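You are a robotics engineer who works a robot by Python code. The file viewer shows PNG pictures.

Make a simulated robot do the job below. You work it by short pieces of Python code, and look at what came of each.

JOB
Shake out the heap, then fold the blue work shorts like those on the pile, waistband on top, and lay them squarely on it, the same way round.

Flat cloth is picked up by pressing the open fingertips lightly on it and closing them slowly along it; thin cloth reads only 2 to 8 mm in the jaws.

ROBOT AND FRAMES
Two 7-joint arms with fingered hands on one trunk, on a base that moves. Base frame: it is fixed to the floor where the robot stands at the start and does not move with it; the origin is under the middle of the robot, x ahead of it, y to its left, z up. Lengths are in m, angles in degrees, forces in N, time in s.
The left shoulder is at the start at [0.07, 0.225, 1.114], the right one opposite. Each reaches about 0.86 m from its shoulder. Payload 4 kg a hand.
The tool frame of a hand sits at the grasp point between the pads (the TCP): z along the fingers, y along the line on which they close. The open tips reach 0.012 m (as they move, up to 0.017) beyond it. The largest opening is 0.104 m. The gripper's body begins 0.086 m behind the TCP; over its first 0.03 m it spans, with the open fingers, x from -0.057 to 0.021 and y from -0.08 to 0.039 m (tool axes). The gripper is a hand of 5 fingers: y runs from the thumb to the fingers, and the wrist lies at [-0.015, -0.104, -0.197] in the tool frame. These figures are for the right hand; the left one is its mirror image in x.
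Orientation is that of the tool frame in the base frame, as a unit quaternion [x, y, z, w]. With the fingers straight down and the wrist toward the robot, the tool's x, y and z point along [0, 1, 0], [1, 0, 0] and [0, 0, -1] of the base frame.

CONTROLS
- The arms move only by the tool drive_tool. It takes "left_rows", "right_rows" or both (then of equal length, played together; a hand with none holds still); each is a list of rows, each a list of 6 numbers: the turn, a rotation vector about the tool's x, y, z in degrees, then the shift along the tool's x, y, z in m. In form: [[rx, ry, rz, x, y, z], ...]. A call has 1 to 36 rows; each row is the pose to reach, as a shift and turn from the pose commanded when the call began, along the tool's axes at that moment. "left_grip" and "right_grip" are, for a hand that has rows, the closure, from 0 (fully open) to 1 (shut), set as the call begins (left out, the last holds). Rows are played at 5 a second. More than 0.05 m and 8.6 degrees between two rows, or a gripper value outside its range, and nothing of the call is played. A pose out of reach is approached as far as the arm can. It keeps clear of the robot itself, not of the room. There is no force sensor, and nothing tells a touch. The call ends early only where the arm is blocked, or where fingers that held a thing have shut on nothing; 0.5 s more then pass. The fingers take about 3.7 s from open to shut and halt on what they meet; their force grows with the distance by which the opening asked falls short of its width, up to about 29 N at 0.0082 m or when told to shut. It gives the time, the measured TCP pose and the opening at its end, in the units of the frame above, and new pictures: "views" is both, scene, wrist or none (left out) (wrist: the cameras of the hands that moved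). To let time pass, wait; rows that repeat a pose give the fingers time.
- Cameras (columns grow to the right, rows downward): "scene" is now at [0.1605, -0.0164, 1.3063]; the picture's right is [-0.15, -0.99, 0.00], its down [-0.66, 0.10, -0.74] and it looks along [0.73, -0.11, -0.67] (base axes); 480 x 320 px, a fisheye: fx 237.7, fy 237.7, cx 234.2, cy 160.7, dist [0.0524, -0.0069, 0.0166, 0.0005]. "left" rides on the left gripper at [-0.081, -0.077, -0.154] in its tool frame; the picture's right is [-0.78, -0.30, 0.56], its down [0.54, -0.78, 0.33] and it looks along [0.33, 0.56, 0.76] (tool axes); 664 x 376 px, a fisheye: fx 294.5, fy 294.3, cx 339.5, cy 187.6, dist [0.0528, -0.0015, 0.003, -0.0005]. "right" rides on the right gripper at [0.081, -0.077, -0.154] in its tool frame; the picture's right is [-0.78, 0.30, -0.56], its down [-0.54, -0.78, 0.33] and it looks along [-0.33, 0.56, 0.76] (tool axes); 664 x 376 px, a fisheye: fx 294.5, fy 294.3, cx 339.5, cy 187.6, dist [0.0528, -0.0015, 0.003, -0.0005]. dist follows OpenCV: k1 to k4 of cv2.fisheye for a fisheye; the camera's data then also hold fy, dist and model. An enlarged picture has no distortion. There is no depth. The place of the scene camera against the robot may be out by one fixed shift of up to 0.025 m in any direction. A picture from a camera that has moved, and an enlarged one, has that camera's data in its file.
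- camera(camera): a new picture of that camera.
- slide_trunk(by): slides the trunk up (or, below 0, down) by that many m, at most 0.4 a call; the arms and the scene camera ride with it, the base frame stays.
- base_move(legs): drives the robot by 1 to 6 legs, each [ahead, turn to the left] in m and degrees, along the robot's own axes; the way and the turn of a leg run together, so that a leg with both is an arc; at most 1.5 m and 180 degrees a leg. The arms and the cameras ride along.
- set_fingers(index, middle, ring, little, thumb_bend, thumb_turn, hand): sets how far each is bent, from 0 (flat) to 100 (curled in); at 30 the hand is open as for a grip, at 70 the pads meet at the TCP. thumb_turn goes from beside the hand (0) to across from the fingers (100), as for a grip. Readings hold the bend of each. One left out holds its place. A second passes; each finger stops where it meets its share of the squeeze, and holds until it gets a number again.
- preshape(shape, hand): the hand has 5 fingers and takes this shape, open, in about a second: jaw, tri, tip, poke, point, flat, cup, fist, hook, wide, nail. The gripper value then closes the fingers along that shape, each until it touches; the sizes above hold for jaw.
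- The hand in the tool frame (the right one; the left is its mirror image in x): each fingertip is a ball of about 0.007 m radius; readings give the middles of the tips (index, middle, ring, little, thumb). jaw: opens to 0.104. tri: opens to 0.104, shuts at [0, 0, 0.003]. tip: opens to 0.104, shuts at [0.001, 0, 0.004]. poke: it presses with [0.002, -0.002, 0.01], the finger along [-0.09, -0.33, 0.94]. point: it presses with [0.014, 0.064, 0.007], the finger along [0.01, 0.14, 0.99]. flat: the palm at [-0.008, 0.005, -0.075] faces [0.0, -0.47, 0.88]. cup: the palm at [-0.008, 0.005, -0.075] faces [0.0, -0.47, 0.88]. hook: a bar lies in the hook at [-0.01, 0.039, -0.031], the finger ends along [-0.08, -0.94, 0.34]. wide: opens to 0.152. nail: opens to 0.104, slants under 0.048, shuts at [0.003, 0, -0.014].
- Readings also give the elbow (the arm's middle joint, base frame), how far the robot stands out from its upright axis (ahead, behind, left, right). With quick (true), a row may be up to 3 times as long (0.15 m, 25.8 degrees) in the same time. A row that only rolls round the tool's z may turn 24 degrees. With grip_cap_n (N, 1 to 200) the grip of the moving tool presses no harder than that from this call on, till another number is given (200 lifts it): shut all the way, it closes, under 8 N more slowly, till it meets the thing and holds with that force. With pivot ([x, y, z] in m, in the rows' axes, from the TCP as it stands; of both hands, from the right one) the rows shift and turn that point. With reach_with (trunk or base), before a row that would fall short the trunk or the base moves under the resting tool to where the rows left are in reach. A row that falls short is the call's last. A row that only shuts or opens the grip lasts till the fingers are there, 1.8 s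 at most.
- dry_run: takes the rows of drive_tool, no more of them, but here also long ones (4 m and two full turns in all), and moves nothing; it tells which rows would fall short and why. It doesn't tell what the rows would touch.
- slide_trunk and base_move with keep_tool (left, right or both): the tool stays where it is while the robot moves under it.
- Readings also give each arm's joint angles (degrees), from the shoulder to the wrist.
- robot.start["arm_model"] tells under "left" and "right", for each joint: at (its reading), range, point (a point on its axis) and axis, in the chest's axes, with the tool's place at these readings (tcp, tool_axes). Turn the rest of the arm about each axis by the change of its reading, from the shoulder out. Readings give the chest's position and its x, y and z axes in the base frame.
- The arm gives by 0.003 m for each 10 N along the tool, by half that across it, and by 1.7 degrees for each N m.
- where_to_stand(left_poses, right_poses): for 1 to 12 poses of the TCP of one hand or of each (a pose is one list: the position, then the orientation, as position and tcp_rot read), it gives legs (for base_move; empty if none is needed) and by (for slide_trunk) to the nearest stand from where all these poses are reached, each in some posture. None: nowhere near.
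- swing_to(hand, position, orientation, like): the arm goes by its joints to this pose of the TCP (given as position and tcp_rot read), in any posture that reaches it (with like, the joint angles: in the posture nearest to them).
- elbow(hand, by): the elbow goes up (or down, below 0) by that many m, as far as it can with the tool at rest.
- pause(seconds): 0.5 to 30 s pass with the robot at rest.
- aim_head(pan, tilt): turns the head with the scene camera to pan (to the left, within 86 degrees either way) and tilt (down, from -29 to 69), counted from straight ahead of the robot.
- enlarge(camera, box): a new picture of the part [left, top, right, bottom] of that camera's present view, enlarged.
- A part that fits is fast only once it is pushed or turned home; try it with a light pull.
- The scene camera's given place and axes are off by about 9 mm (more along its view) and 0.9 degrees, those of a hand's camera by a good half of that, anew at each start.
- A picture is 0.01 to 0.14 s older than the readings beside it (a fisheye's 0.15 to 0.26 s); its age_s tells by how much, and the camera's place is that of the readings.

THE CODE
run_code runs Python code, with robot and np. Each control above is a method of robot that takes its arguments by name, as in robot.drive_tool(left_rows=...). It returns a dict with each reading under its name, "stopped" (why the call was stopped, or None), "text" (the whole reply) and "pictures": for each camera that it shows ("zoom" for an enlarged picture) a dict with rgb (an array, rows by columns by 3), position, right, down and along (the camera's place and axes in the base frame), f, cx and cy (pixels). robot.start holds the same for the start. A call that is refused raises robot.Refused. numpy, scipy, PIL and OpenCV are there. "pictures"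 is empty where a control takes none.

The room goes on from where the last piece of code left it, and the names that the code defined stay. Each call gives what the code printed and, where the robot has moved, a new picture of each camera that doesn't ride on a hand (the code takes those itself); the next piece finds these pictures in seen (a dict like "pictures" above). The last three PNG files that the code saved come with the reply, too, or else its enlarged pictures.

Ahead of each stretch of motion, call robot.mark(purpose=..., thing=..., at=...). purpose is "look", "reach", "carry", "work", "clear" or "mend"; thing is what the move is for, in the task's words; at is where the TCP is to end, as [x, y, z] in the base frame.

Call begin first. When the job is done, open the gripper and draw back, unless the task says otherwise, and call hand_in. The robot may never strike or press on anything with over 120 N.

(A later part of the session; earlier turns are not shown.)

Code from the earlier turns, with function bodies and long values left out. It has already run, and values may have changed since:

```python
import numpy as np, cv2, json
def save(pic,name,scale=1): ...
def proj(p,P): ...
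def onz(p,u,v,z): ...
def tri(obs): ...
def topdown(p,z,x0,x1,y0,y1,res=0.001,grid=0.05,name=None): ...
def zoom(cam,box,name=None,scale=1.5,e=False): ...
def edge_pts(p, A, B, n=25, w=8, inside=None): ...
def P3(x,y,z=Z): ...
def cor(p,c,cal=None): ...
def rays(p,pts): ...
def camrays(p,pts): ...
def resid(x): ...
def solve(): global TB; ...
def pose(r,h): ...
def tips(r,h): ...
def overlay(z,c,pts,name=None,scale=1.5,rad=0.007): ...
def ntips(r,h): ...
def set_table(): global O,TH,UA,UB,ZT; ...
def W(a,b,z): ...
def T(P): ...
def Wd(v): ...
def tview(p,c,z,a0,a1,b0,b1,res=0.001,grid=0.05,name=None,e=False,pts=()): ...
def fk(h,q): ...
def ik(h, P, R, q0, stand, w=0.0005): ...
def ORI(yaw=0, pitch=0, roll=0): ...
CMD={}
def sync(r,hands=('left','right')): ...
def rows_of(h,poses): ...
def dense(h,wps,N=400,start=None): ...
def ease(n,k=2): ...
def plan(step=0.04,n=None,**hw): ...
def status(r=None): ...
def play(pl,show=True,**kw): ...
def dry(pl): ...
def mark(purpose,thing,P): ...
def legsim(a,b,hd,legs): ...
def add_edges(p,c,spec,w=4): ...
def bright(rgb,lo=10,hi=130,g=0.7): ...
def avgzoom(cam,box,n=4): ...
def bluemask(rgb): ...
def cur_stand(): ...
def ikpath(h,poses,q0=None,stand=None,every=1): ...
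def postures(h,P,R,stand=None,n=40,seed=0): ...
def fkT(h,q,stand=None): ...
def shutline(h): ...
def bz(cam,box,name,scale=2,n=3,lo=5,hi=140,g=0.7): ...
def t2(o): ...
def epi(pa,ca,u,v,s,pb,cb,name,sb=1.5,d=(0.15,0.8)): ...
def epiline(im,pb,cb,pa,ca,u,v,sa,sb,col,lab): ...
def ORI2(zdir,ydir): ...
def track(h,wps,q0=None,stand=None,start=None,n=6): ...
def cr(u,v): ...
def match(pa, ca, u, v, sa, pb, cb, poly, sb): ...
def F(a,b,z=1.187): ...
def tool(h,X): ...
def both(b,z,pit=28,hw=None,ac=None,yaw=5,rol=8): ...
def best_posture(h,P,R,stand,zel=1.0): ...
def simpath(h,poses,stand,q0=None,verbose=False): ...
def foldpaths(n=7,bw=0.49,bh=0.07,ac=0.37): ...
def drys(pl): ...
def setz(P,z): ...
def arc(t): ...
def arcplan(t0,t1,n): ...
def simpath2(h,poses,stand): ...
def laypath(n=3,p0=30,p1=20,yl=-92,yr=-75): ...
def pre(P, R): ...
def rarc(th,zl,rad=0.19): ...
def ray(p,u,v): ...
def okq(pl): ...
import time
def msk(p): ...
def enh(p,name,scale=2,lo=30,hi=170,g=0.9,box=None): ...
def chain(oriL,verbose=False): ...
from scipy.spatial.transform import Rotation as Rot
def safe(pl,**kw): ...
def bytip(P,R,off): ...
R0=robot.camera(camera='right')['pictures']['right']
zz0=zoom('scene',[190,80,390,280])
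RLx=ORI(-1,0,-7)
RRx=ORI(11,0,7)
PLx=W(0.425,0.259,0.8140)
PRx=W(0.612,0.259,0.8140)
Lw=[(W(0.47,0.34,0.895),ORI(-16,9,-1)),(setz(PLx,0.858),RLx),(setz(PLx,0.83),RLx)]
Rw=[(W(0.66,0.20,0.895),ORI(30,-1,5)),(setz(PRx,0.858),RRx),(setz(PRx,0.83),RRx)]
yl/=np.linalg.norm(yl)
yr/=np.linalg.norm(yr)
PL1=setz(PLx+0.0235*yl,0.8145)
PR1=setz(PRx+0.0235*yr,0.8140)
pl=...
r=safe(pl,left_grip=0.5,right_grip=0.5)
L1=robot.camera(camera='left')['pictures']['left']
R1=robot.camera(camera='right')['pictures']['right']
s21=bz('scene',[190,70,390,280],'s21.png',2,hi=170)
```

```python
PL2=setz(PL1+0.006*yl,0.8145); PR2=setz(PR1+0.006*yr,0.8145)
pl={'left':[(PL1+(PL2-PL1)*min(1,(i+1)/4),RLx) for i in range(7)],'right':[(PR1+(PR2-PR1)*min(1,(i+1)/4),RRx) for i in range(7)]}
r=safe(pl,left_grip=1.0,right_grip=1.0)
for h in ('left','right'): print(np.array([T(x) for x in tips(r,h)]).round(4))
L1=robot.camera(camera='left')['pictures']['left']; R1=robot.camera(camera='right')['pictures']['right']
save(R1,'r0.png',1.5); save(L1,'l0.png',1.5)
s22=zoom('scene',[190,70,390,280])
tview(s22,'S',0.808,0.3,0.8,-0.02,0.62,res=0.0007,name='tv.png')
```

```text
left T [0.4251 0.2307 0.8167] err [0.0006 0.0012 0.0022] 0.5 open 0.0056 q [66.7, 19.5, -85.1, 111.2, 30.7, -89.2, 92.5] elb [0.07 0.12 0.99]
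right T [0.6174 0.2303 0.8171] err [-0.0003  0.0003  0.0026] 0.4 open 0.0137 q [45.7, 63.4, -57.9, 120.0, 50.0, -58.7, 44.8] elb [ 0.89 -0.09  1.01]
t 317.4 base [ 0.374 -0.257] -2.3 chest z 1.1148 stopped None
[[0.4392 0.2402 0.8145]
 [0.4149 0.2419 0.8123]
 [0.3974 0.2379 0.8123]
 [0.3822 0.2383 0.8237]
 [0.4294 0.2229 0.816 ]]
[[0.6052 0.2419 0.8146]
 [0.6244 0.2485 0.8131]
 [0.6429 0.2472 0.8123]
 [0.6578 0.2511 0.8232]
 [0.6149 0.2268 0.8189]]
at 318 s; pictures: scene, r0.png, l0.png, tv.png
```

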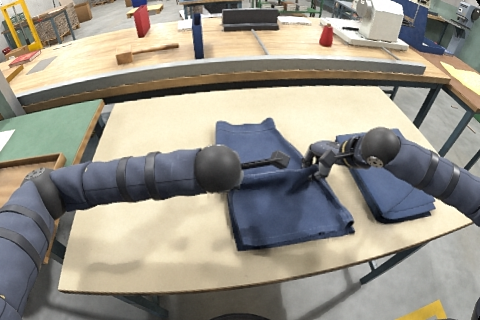

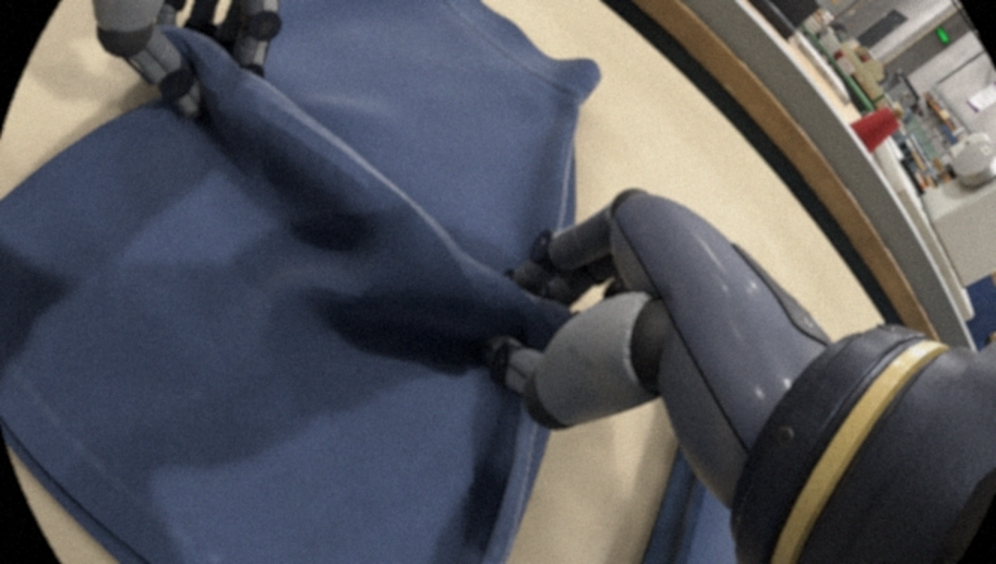

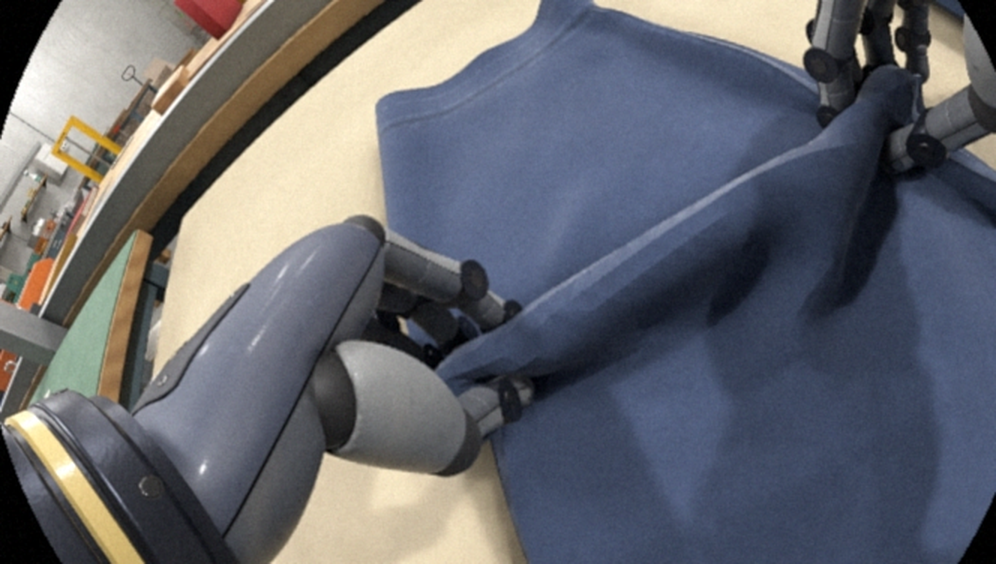

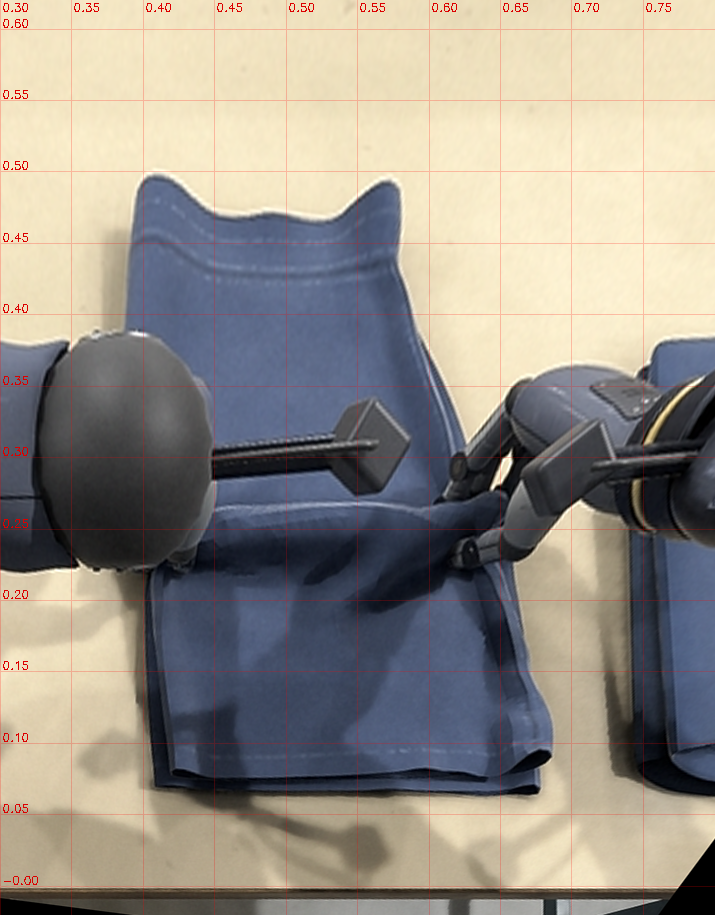

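```python
dL=PL2; dR=PR2
def up(P,db,z): return setz(P+db*UB,z)
Lw=[(up(dL,0.004,0.87),ORI(-1,2,-7)),(up(dL,0.015,0.96),ORI(-2,9,-7)),(up(dL,0.025,1.055),ORI(-3,16,-7))]
Rw=[(up(dR,0.004,0.87),ORI(11,2,7)),(up(dR,0.015,0.96),ORI(11,9,7)),(up(dR,0.025,1.055),ORI(11,16,7))]
pl=plan(left=Lw,right=Rw,n=16)
mark('carry','blue work shorts',Rw[-1][0])
r=safe(pl)
time.sleep(1.5)
L1=robot.camera(camera='left')['pictures']['left']; R1=robot.camera(camera='right')['pictures']['right']
save(R1,'r0.png',1.5); save(L1,'l0.png',1.5)
s23=bz('scene',[170,60,390,270],'s23.png',2,hi=120)
```

```text
left T [0.425  0.2538 1.0544] err [ 0.0005 -0.0007 -0.0006] 0.2 open 0.0015 q [88.9, 17.4, -70.5, 116.6, 42.5, -102.7, 85.8] elb [0.09 0.15 1.12]
right T [0.6181 0.2548 1.054 ] err [ 0.0004 -0.0003 -0.001 ] 0.1 open 0.0122 q [68.7, 65.2, -44.8, 124.7, 66.8, -71.7, 43.4] elb [ 0.9  -0.06  1.07]
t 321.6 base [ 0.374 -0.257] -2.3 chest z 1.1148 stopped None
at 324 s; pictures: scene, r0.png, l0.png, s23.png
```

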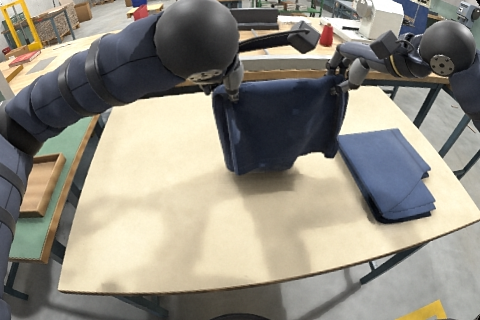

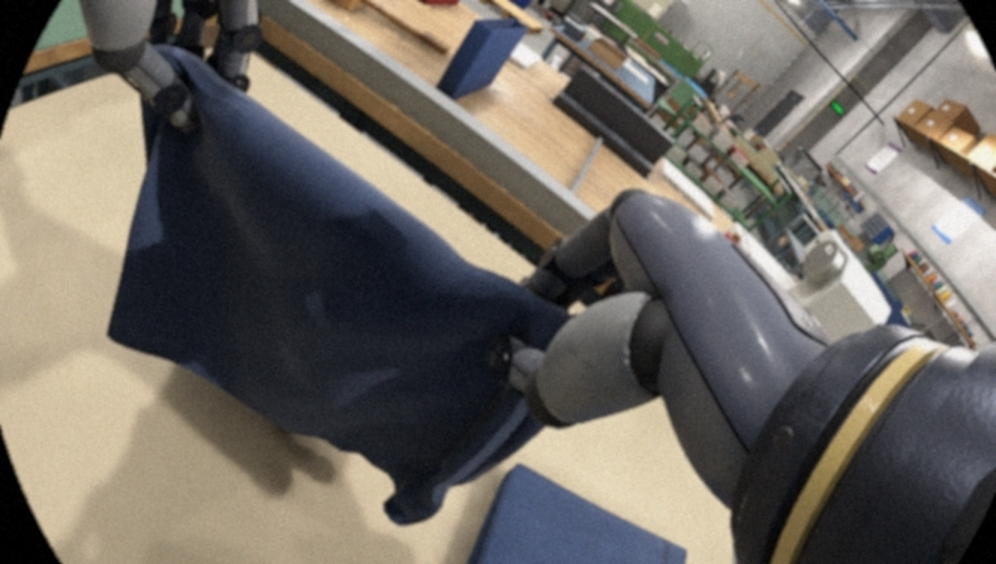

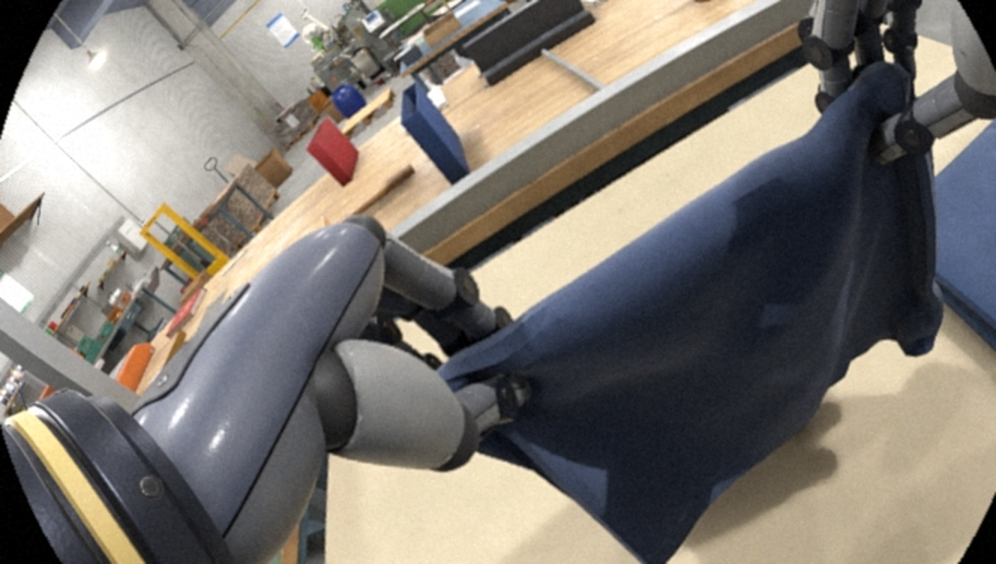

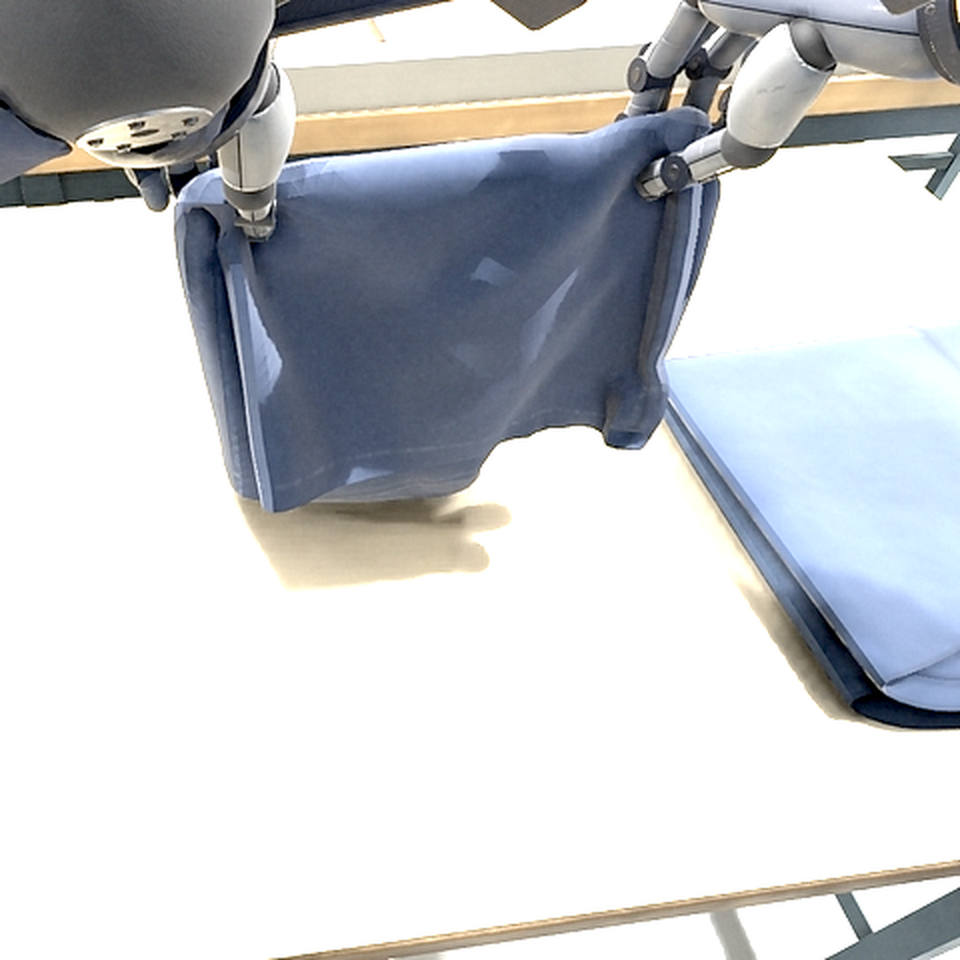

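```python
Lt=(W(0.935,0.318,1.135),ORI(-88,20,-7)); Rt=(W(0.949,0.1255,1.135),ORI(-74,20,7))
mark('carry','blue work shorts',Rt[0])
r=robot.slide_trunk(by=0.085); sync(r); status(r)
s0=cur_stand(); print(s0)
leg=[0.045,-55]
print(legsim(s0[0],s0[1],s0[2],[leg]))
def pre2(P,R,s_now,s_fut):
    dth=np.radians(s_now[2]-s_fut[2]); Q=Rot.from_rotvec([0,0,dth])
    c0=W(s_now[0],s_now[1],0); c1=W(s_fut[0],s_fut[1],0)
    return (c0+Q.apply(P-c1),Q*R)
sf=legsim(s0[0],s0[1],s0[2],[leg])
Lp=pre2(*Lt,s0,sf); Rp=pre2(*Rt,s0,sf)
print(T(Lp[0]).round(3),T(Rp[0]).round(3))
Lm=((CMD['left'][0]+Lp[0])/2,None)
pl=plan(left=[Lp],right=[Rp],n=12)
print(okq(pl))
print([round(np.linalg.norm(a[0]-b[0]),4) for a,b in zip(pl['left'],pl['right'])])
```

```text
left T [0.4249 0.2544 1.138 ] err [0. 0. 0.] 0.0 open 0.0015 q [89.0, 17.6, -70.9, 116.7, 42.5, -102.4, 86.1] elb [0.09 0.15 1.2 ]
right T [0.618  0.2552 1.138 ] err [0. 0. 0.] 0.0 open 0.0122 q [68.3, 65.1, -44.6, 124.7, 66.6, -71.8, 43.3] elb [ 0.9  -0.06  1.16]
t 325.1 base [ 0.374 -0.257] -2.3 chest z 1.2002 stopped None
(np.float64(0.3745777339185391), np.float64(-0.25578741599207383), np.float64(-2.336275507561364), np.float64(1.2002))
(np.float64(0.3961166138539064), np.float64(-0.21823356425955914), np.float64(-57.33627550756117))
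[0.244 0.493 1.135] [0.41  0.394 1.135]
OK
[np.float64(0.1923), np.float64(0.1907), np.float64(0.1887), np.float64(0.1872), np.float64(0.1863), np.float64(0.186), np.float64(0.1863), np.float64(0.1871), np.float64(0.1886), np.float64(0.1905), np.float64(0.1921), np.float64(0.193)]
at 325 s; pictures: scene
```

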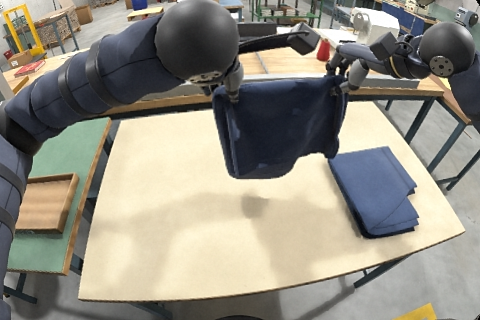

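```python
r=robot.base_move(legs=[leg]); sync(r); status(r)
r=robot.aim_head(pan=8,tilt=45)
S0=robot.camera(camera='scene')['pictures']['scene']; save(S0,'s0.png',2)
c=proj(cor(S0,'S'),W(0.88,0.22,0.83)); print(c)
zp3=zoom('scene',[int(c[0]-100),int(c[1]-90),int(c[0]+100),int(c[1]+90)])
tview(zp3,'S',0.828,0.65,1.15,0.0,0.45,res=0.0005,name='tv.png')
```

```text
left T [0.842  0.0359 1.1392] err [0. 0. 0.] 0.0 open 0.0011 q [89.0, 17.8, -70.6, 116.7, 42.6, -102.0, 85.7] elb [0.56 0.25 1.2 ]
right T [ 0.9541 -0.1212  1.1395] err [0. 0. 0.] 0.0 open 0.0122 q [68.5, 65.0, -44.5, 124.7, 66.7, -72.0, 43.3] elb [ 0.86 -0.54  1.16]
t 330.4 base [ 0.396 -0.22 ] -57.3 chest z 1.2001 stopped None
[228.52873497 171.80725097]
at 332 s; pictures: scene, s0.png, tv.png
```

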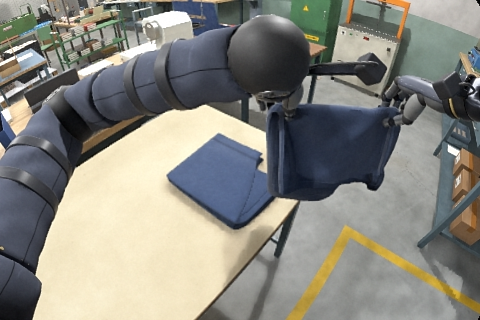

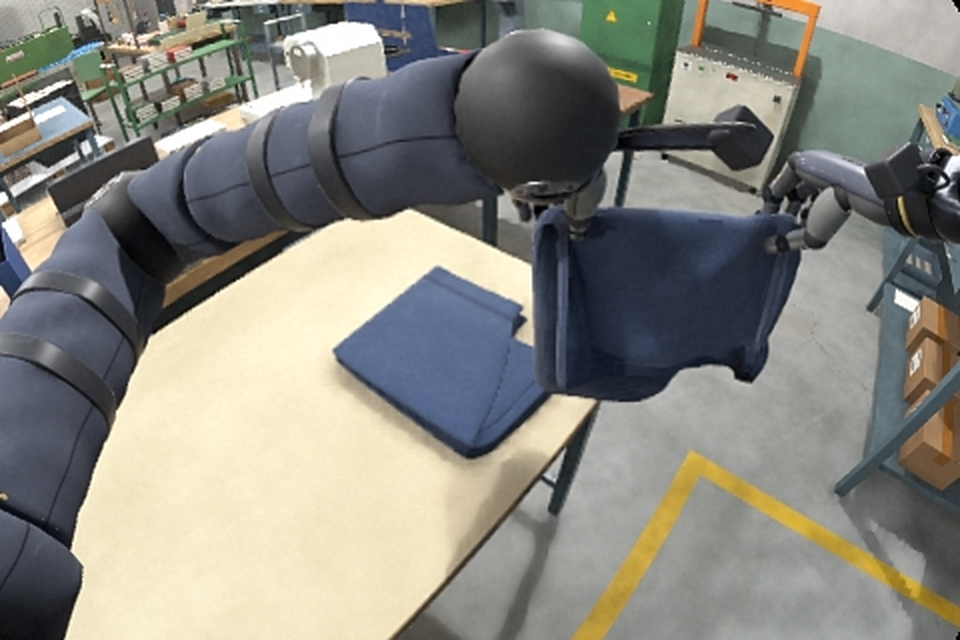

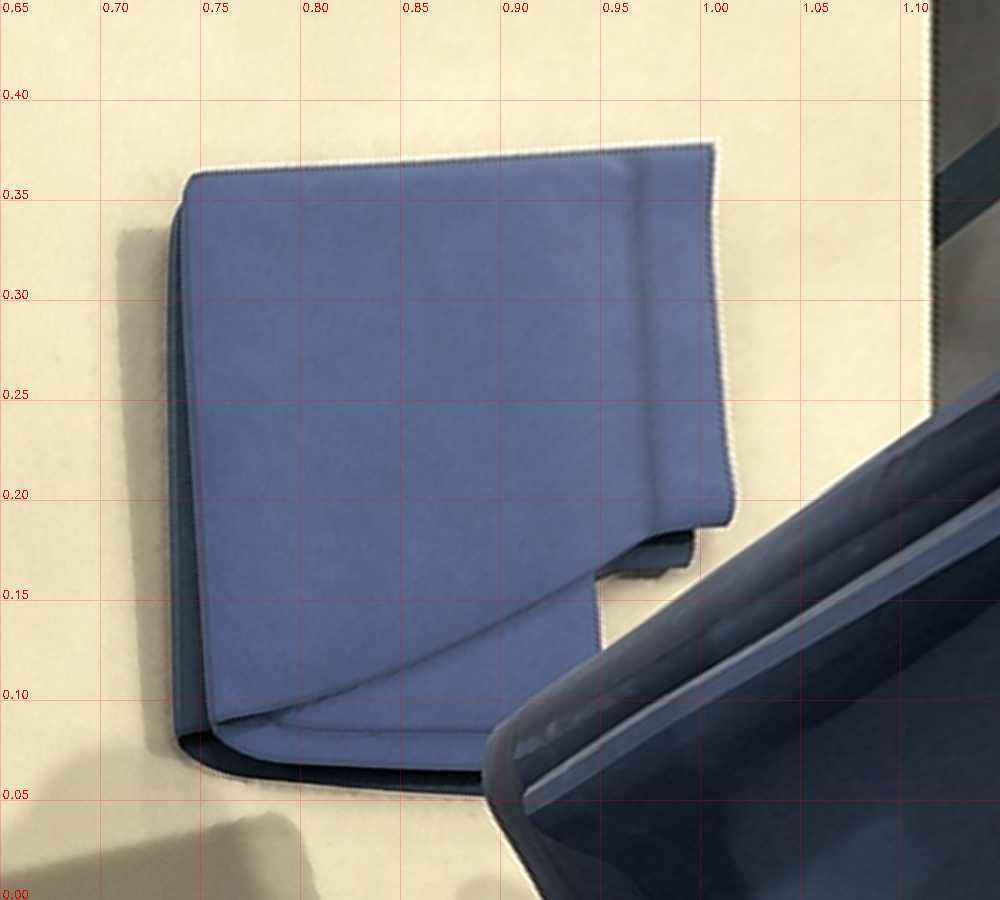

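```python
ang=np.radians(3.7); ux=np.array([np.cos(ang),np.sin(ang)]); uy=np.array([-np.sin(ang),np.cos(ang)])
C0=np.array([0.743,0.358])   # pile corner: fold edge / centre-line fold
def PP(s,t,z): 
    q=C0+s*ux+t*uy; return W(q[0],q[1],z)
def two(s,z,pit,tl=-0.043,w=0.193,ds=0.0):
    return (PP(s,tl,z),ORI(-89,pit,-7)),(PP(s+ds,tl-w,z),ORI(-75,pit,7))
wp=[two(0.255,1.095,16),two(0.23,1.04,18),two(0.14,0.95,26),two(0.045,0.857,38),two(-0.02,0.90,38)]
pl=plan(left=[w[0] for w in wp],right=[w[1] for w in wp],n=34)
print(okq(pl))
h0=two(0.255,1.095,16)
print(T(h0[0][0]),T(h0[1][0]))
pl=plan(left=[h0[0]],right=[h0[1]],n=16)
print([round(float(np.linalg.norm(a[0]-b[0])),4) for a,b in zip(pl['left'],pl['right'])])
```

```text
OK
[1.00024337 0.33154537 1.095     ] [1.01269811 0.13894765 1.095     ]
[0.1923, 0.191, 0.1894, 0.188, 0.187, 0.1862, 0.1857, 0.1856, 0.1858, 0.1862, 0.187, 0.1881, 0.1894, 0.1911, 0.1923, 0.193]
at 333 s; pictures: scene
```

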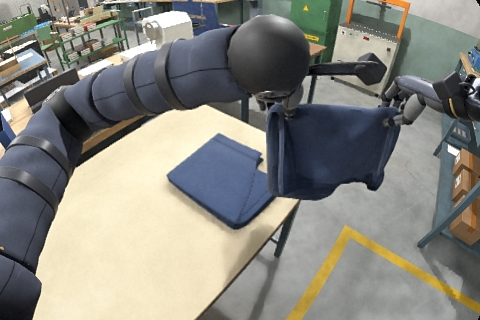

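```python
hm=((W(0.945,0.20,1.132),ORI(-76,16,-7)),(W(1.0,0.0145,1.132),ORI(-62,16,7)))
pl=plan(left=[hm[0],h0[0]],right=[hm[1],h0[1]],n=17)
print([round(float(np.linalg.norm(a[0]-b[0])),4) for a,b in zip(pl['left'],pl['right'])])
mark('carry','blue work shorts',h0[1][0])
r=safe(pl)
time.sleep(3)
S0=robot.camera(camera='scene')['pictures']['scene']
c=proj(cor(S0,'S'),W(0.97,0.22,0.92)); print(c)
s24=bz('scene',[int(c[0]-90),int(c[1]-85),int(c[0]+90),int(c[1]+95)],'s24.png',2,hi=130)
L1=robot.camera(camera='left')['pictures']['left']; R1=robot.camera(camera='right')['pictures']['right']
enh(R1,'r0.png',1.5,5,130,0.7); enh(L1,'l0.png',1.5,5,130,0.7)
```

```text
[0.1922, 0.1906, 0.1883, 0.1861, 0.1843, 0.1828, 0.182, 0.1819, 0.1824, 0.1835, 0.1844, 0.1854, 0.1867, 0.1883, 0.1904, 0.1921, 0.193]
left T [0.9998 0.3325 1.0945] err [-0.0004  0.0009 -0.0005] 0.2 open 0.0011 q [86.7, 15.0, -56.9, 30.9, 86.4, -55.9, -24.3] elb [0.57 0.24 1.19]
right T [1.0123 0.1398 1.0952] err [-0.0004  0.0008  0.0002] 0.1 open 0.0122 q [80.6, 11.3, -65.6, 77.0, 25.4, -87.8, 72.1] elb [ 0.87 -0.23  1.16]
t 337.1 base [ 0.396 -0.22 ] -57.2 chest z 1.1998 stopped None
[247.32057423 134.70761173]
at 338 s; pictures: scene, s24.png, r0.png, l0.png
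```

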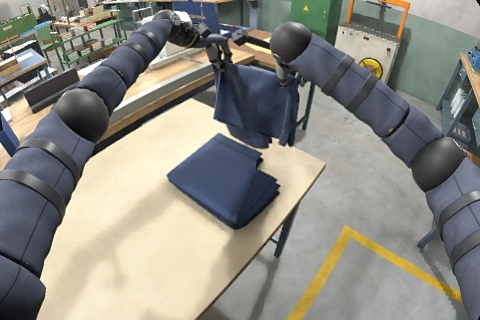

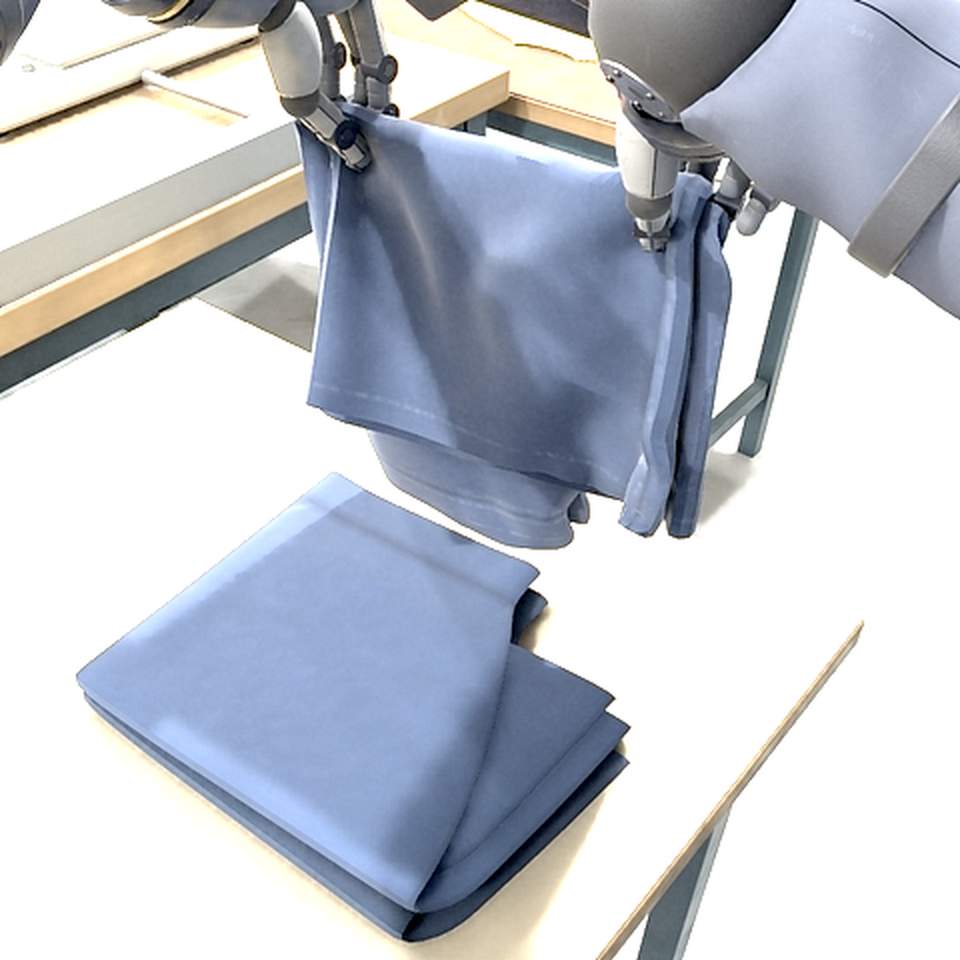

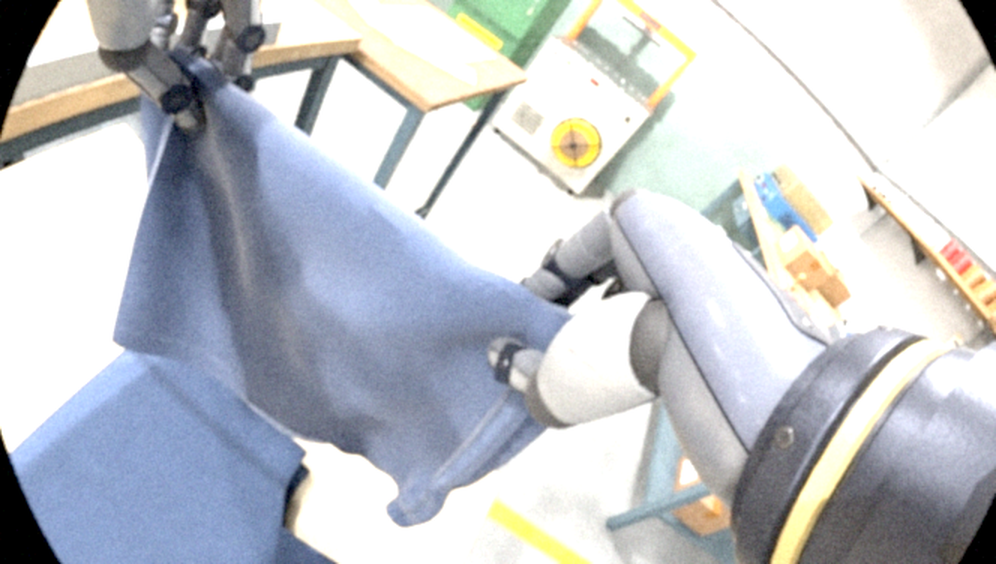

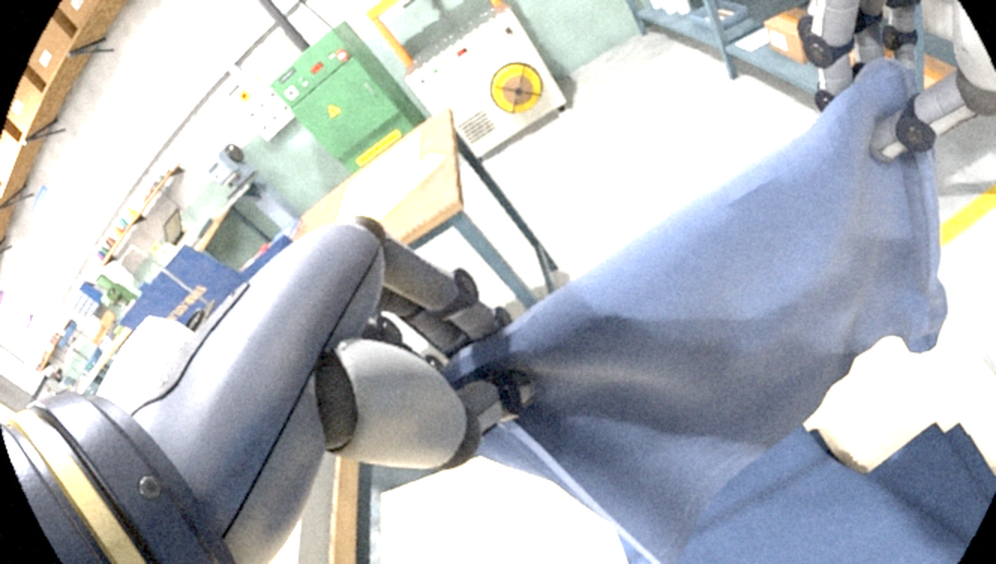

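```python
print('hem inner'); t2([(s24,'S',308,403,2),(R1,'R',115,340,1.5)])
print('hem outer'); t2([(s24,'S',643,537,2),(R1,'R',405,525,1.5),(L1,'L',925,350,1.5)])
for (u,v) in ((368,432),(388,480),(430,505),(480,535),(530,548),(572,540),(585,522)):
    print((u,v),[T(onz(cor(s24,'S'),u/2,v/2,z)).round(3).tolist() for z in (0.88,0.865,0.85)])
print('pile waist corners',[T(onz(cor(s24,'S'),u/2,v/2,0.826)).round(3).tolist() for (u,v) in ((333,472),(540,573),(77,680),(415,908),(615,698))])
s25=bz('scene',[205,115,305,165],'s25.png',2,hi=130)
```

```text
hem inner
[0.931 0.319 0.957] [0.0001, 0.0001]
hem outer
[0.983 0.103 0.928] [0.002, 0.0022, 0.0029]
(368, 432) [[1.008, 0.34, 0.88], [1.023, 0.354, 0.865], [1.038, 0.368, 0.85]]
(388, 480) [[0.975, 0.293, 0.88], [0.989, 0.305, 0.865], [1.003, 0.318, 0.85]]
(430, 505) [[0.973, 0.253, 0.88], [0.987, 0.265, 0.865], [1.001, 0.276, 0.85]]
(480, 535) [[0.97, 0.209, 0.88], [0.984, 0.219, 0.865], [0.998, 0.229, 0.85]]
(530, 548) [[0.981, 0.176, 0.88], [0.995, 0.185, 0.865], [1.009, 0.194, 0.85]]
(572, 540) [[1.004, 0.16, 0.88], [1.019, 0.168, 0.865], [1.034, 0.177, 0.85]]
(585, 522) [[1.024, 0.163, 0.88], [1.04, 0.172, 0.865], [1.056, 0.181, 0.85]]
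pile waist corners [[1.006, 0.377, 0.826], [1.015, 0.188, 0.826], [0.744, 0.359, 0.826], [0.758, 0.087, 0.826], [0.951, 0.085, 0.826]]
at 338 s; pictures: s25.png
```

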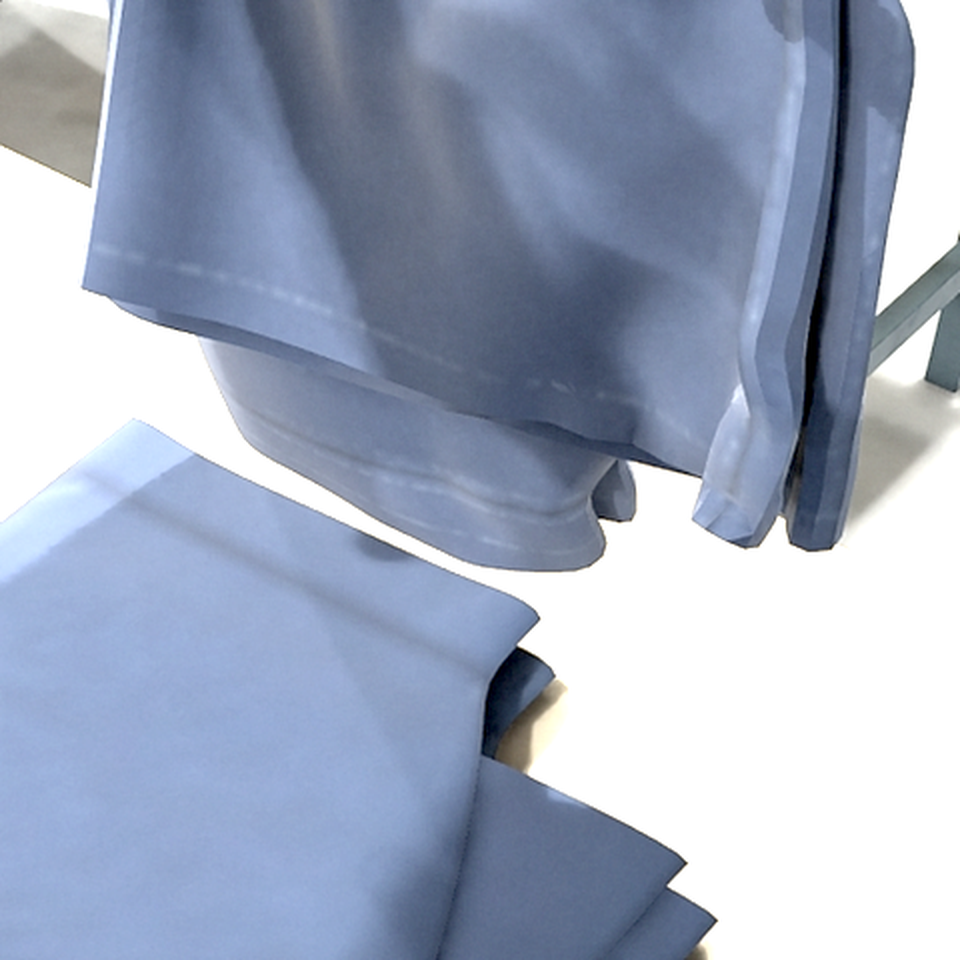

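```python
def seq(wps,ns):
    pl={'left':[],'right':[]}
    for i,h in enumerate(('left','right')):
        p0,r0=CMD[h]
        for w,ts in zip(wps,ns):
            p,rr=w[i]
            if isinstance(ts,int): ts=[(k+1)/ts for k in range(ts)]
            for t in ts:
                pl[h].append((p0+(p-p0)*t, r0*Rot.from_rotvec((r0.inv()*rr).as_rotvec()*t)))
            p0,r0=p,rr
    return pl
wps=[two(0.302,1.078,16,tl=-0.036),two(0.28,1.035,16,tl=-0.036),two(0.238,1.0,17,tl=-0.037),two(0.158,0.974,22,tl=-0.039),two(0.125,0.949,26,tl=-0.040)]
pl=seq(wps,[[0.15,0.45,0.78,1.0],3,3,5,[0.4,0.75,1.0]])
print(okq(pl))
mark('carry','blue work shorts',two(0.045,0.86,38)[1][0])
r=safe(pl)
time.sleep(1)
S0=robot.camera(camera='scene')['pictures']['scene']
c=proj(cor(S0,'S'),W(0.90,0.22,0.87)); print(c)
s26=bz('scene',[int(c[0]-80),int(c[1]-75),int(c[0]+80),int(c[1]+80)],'s26.png',2,hi=130)
L1=robot.camera(camera='left')['pictures']['left']; R1=robot.camera(camera='right')['pictures']['right']
enh(R1,'r0.png',1.5,5,130,0.7); enh(L1,'l0.png',1.5,5,130,0.7)
```

```text
row 2: the arm is stretched; short by 0.006 m and 0.0 degrees; another posture of the arm 
Traceback (most recent call last):
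  File "code144", line 17, in <module>
    r=safe(pl)
  File "code127", line 4, in safe
    if o!='OK': raise RuntimeError('dry: '+o)
                ^^^^^^^^^^^^^^^^^^^^^^^^^^^^^
RuntimeError: dry: row 2: the arm is stretched; short by 0.006 m and 0.0 degrees; another posture of the arm
at 338 s; pictures: scene
```

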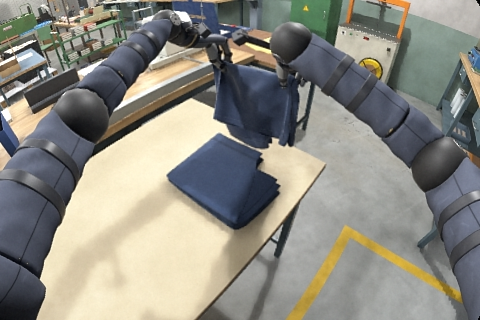

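```python
wps=[two(0.290,1.075,30,tl=-0.036),two(0.27,1.032,30,tl=-0.036),two(0.228,0.997,30,tl=-0.037),two(0.152,0.971,31,tl=-0.039),two(0.121,0.947,32,tl=-0.040)]
pl=seq(wps,[[0.15,0.45,0.78,1.0],3,3,5,[0.4,0.75,1.0]])
print(okq(pl))
mark('carry','blue work shorts',two(0.045,0.86,38)[1][0])
r=safe(pl)
time.sleep(1)
S0=robot.camera(camera='scene')['pictures']['scene']
c=proj(cor(S0,'S'),W(0.90,0.22,0.87)); print(c)
s26=bz('scene',[int(c[0]-80),int(c[1]-75),int(c[0]+80),int(c[1]+80)],'s26.png',2,hi=130)
L1=robot.camera(camera='left')['pictures']['left']; R1=robot.camera(camera='right')['pictures']['right']
enh(R1,'r0.png',1.5,5,130,0.7); enh(L1,'l0.png',1.5,5,130,0.7)
```

```text
OK
left T [0.8672 0.3256 0.9468] err [ 0.0008 -0.0003 -0.0002] 0.4 open 0.0007 q [47.8, 45.6, -48.8, 81.9, 87.4, -26.8, -22.2] elb [0.37 0.3  1.05]
right T [0.879  0.1342 0.9472] err [0.0002 0.0009 0.0002] 0.2 open 0.0115 q [61.6, 8.1, -84.5, 96.0, -7.5, -98.2, 95.2] elb [ 0.84 -0.23  1.04]
t 343.1 base [ 0.396 -0.22 ] -57.2 chest z 1.2002 stopped None
[232.62499999 159.06584484]
at 343 s; pictures: scene, s26.png, r0.png, l0.png
```

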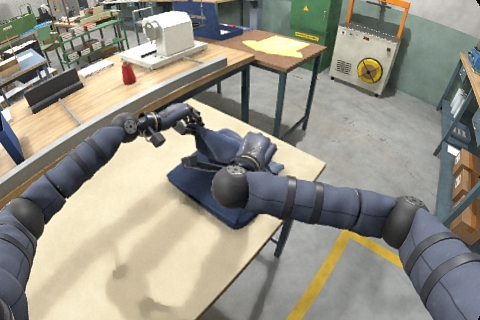

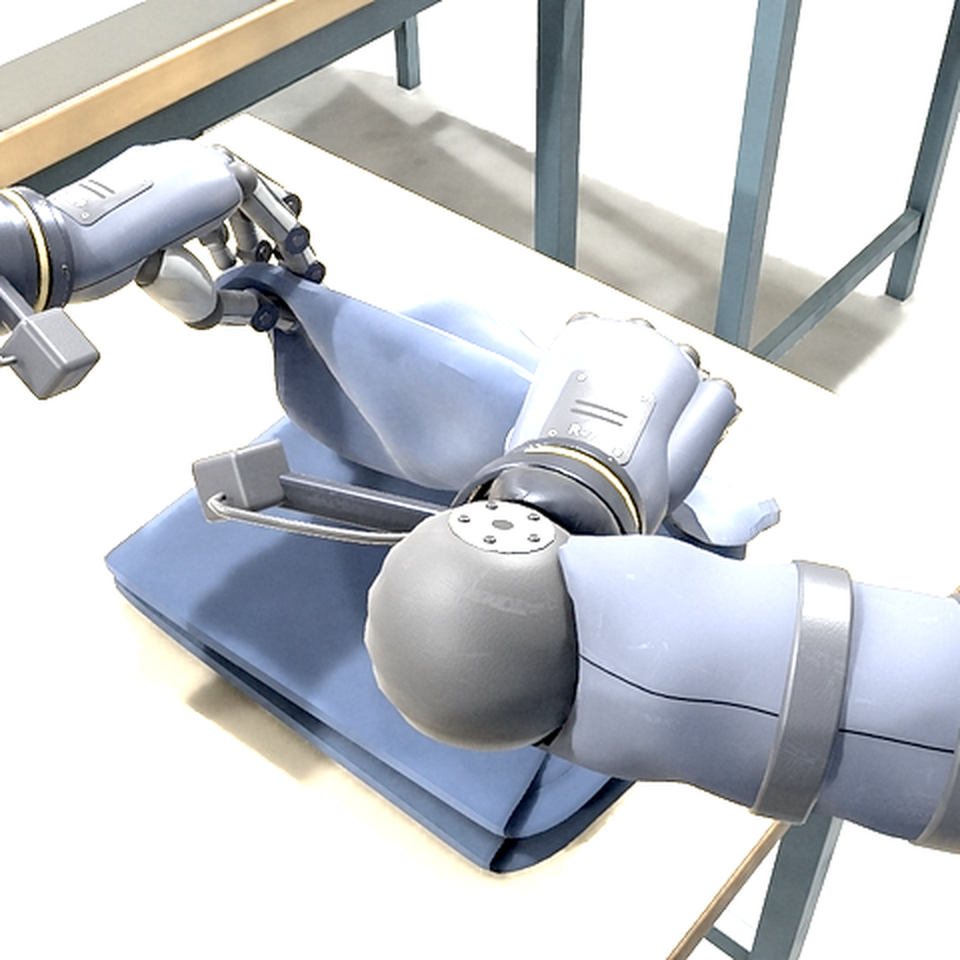

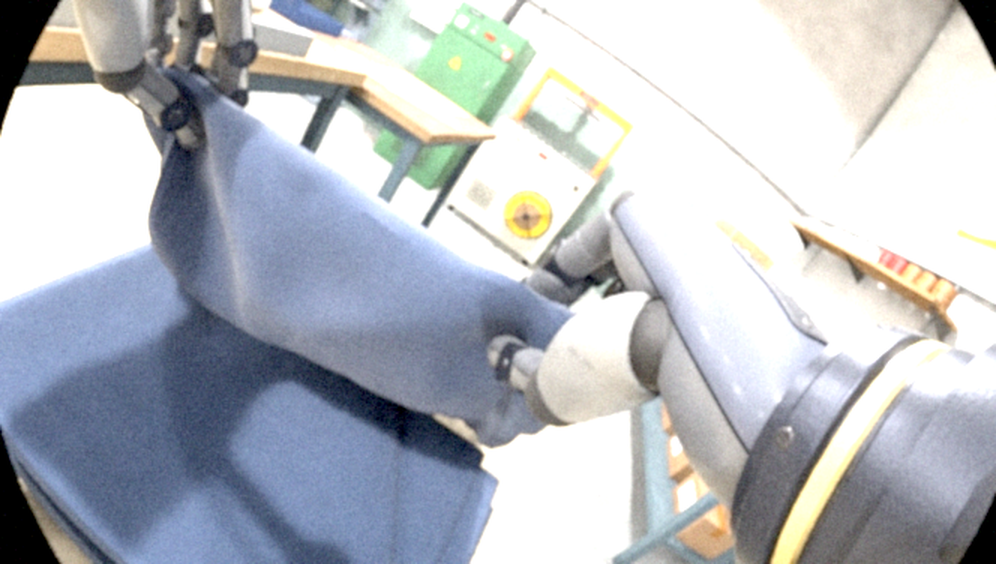

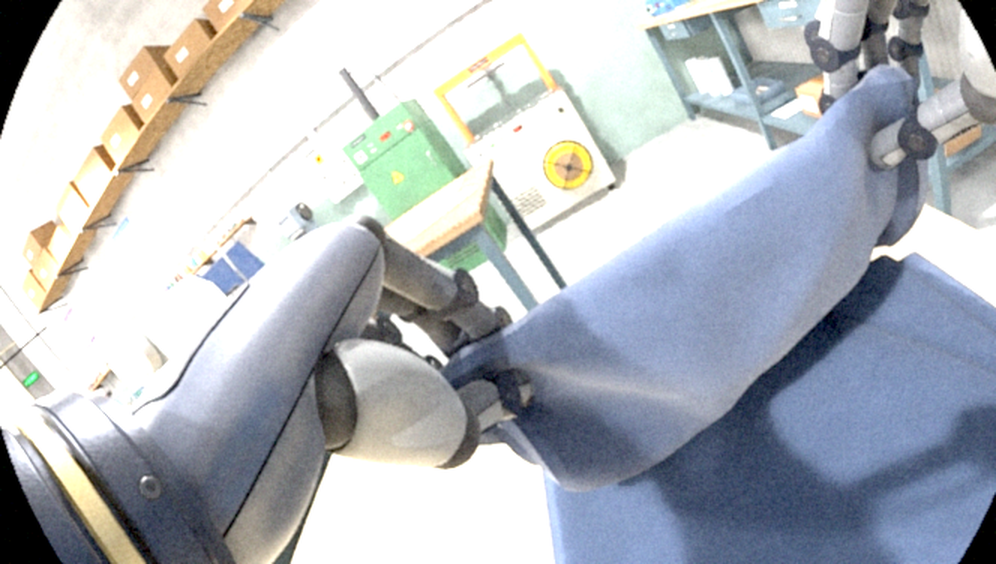

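```python
wps=[two(0.092,0.921,34,tl=-0.041),two(0.060,0.887,37,tl=-0.042),two(0.038,0.862,40,tl=-0.042)]
pl=seq(wps,[[0.2,0.55,1.0],3,[0.35,0.65,0.88,1.0]])
print(okq(pl))
r=safe(pl)
time.sleep(1)
S0=robot.camera(camera='scene')['pictures']['scene']
s27=bz('scene',[int(c[0]-80),int(c[1]-75),int(c[0]+80),int(c[1]+80)],'s27.png',2,hi=150)
L1=robot.camera(camera='left')['pictures']['left']; R1=robot.camera(camera='right')['pictures']['right']
enh(R1,'r0.png',1.5,5,150,0.7); enh(L1,'l0.png',1.5,5,150,0.7)
```

```text
OK
left T [0.7842 0.3177 0.8622] err [ 0.0006 -0.0008  0.0002] 0.3 open 0.0007 q [18.5, 45.4, -27.5, 86.4, 115.0, -22.7, -64.1] elb [0.29 0.25 0.98]
right T [0.796  0.1265 0.8616] err [-0.0001  0.0006 -0.0004] 0.3 open 0.0115 q [52.0, 0.5, -98.7, 90.3, -22.9, -105.0, 106.7] elb [ 0.79 -0.22  0.99]
t 345.7 base [ 0.396 -0.22 ] -57.2 chest z 1.1998 stopped None
at 346 s; pictures: scene, s27.png, r0.png, l0.png
```

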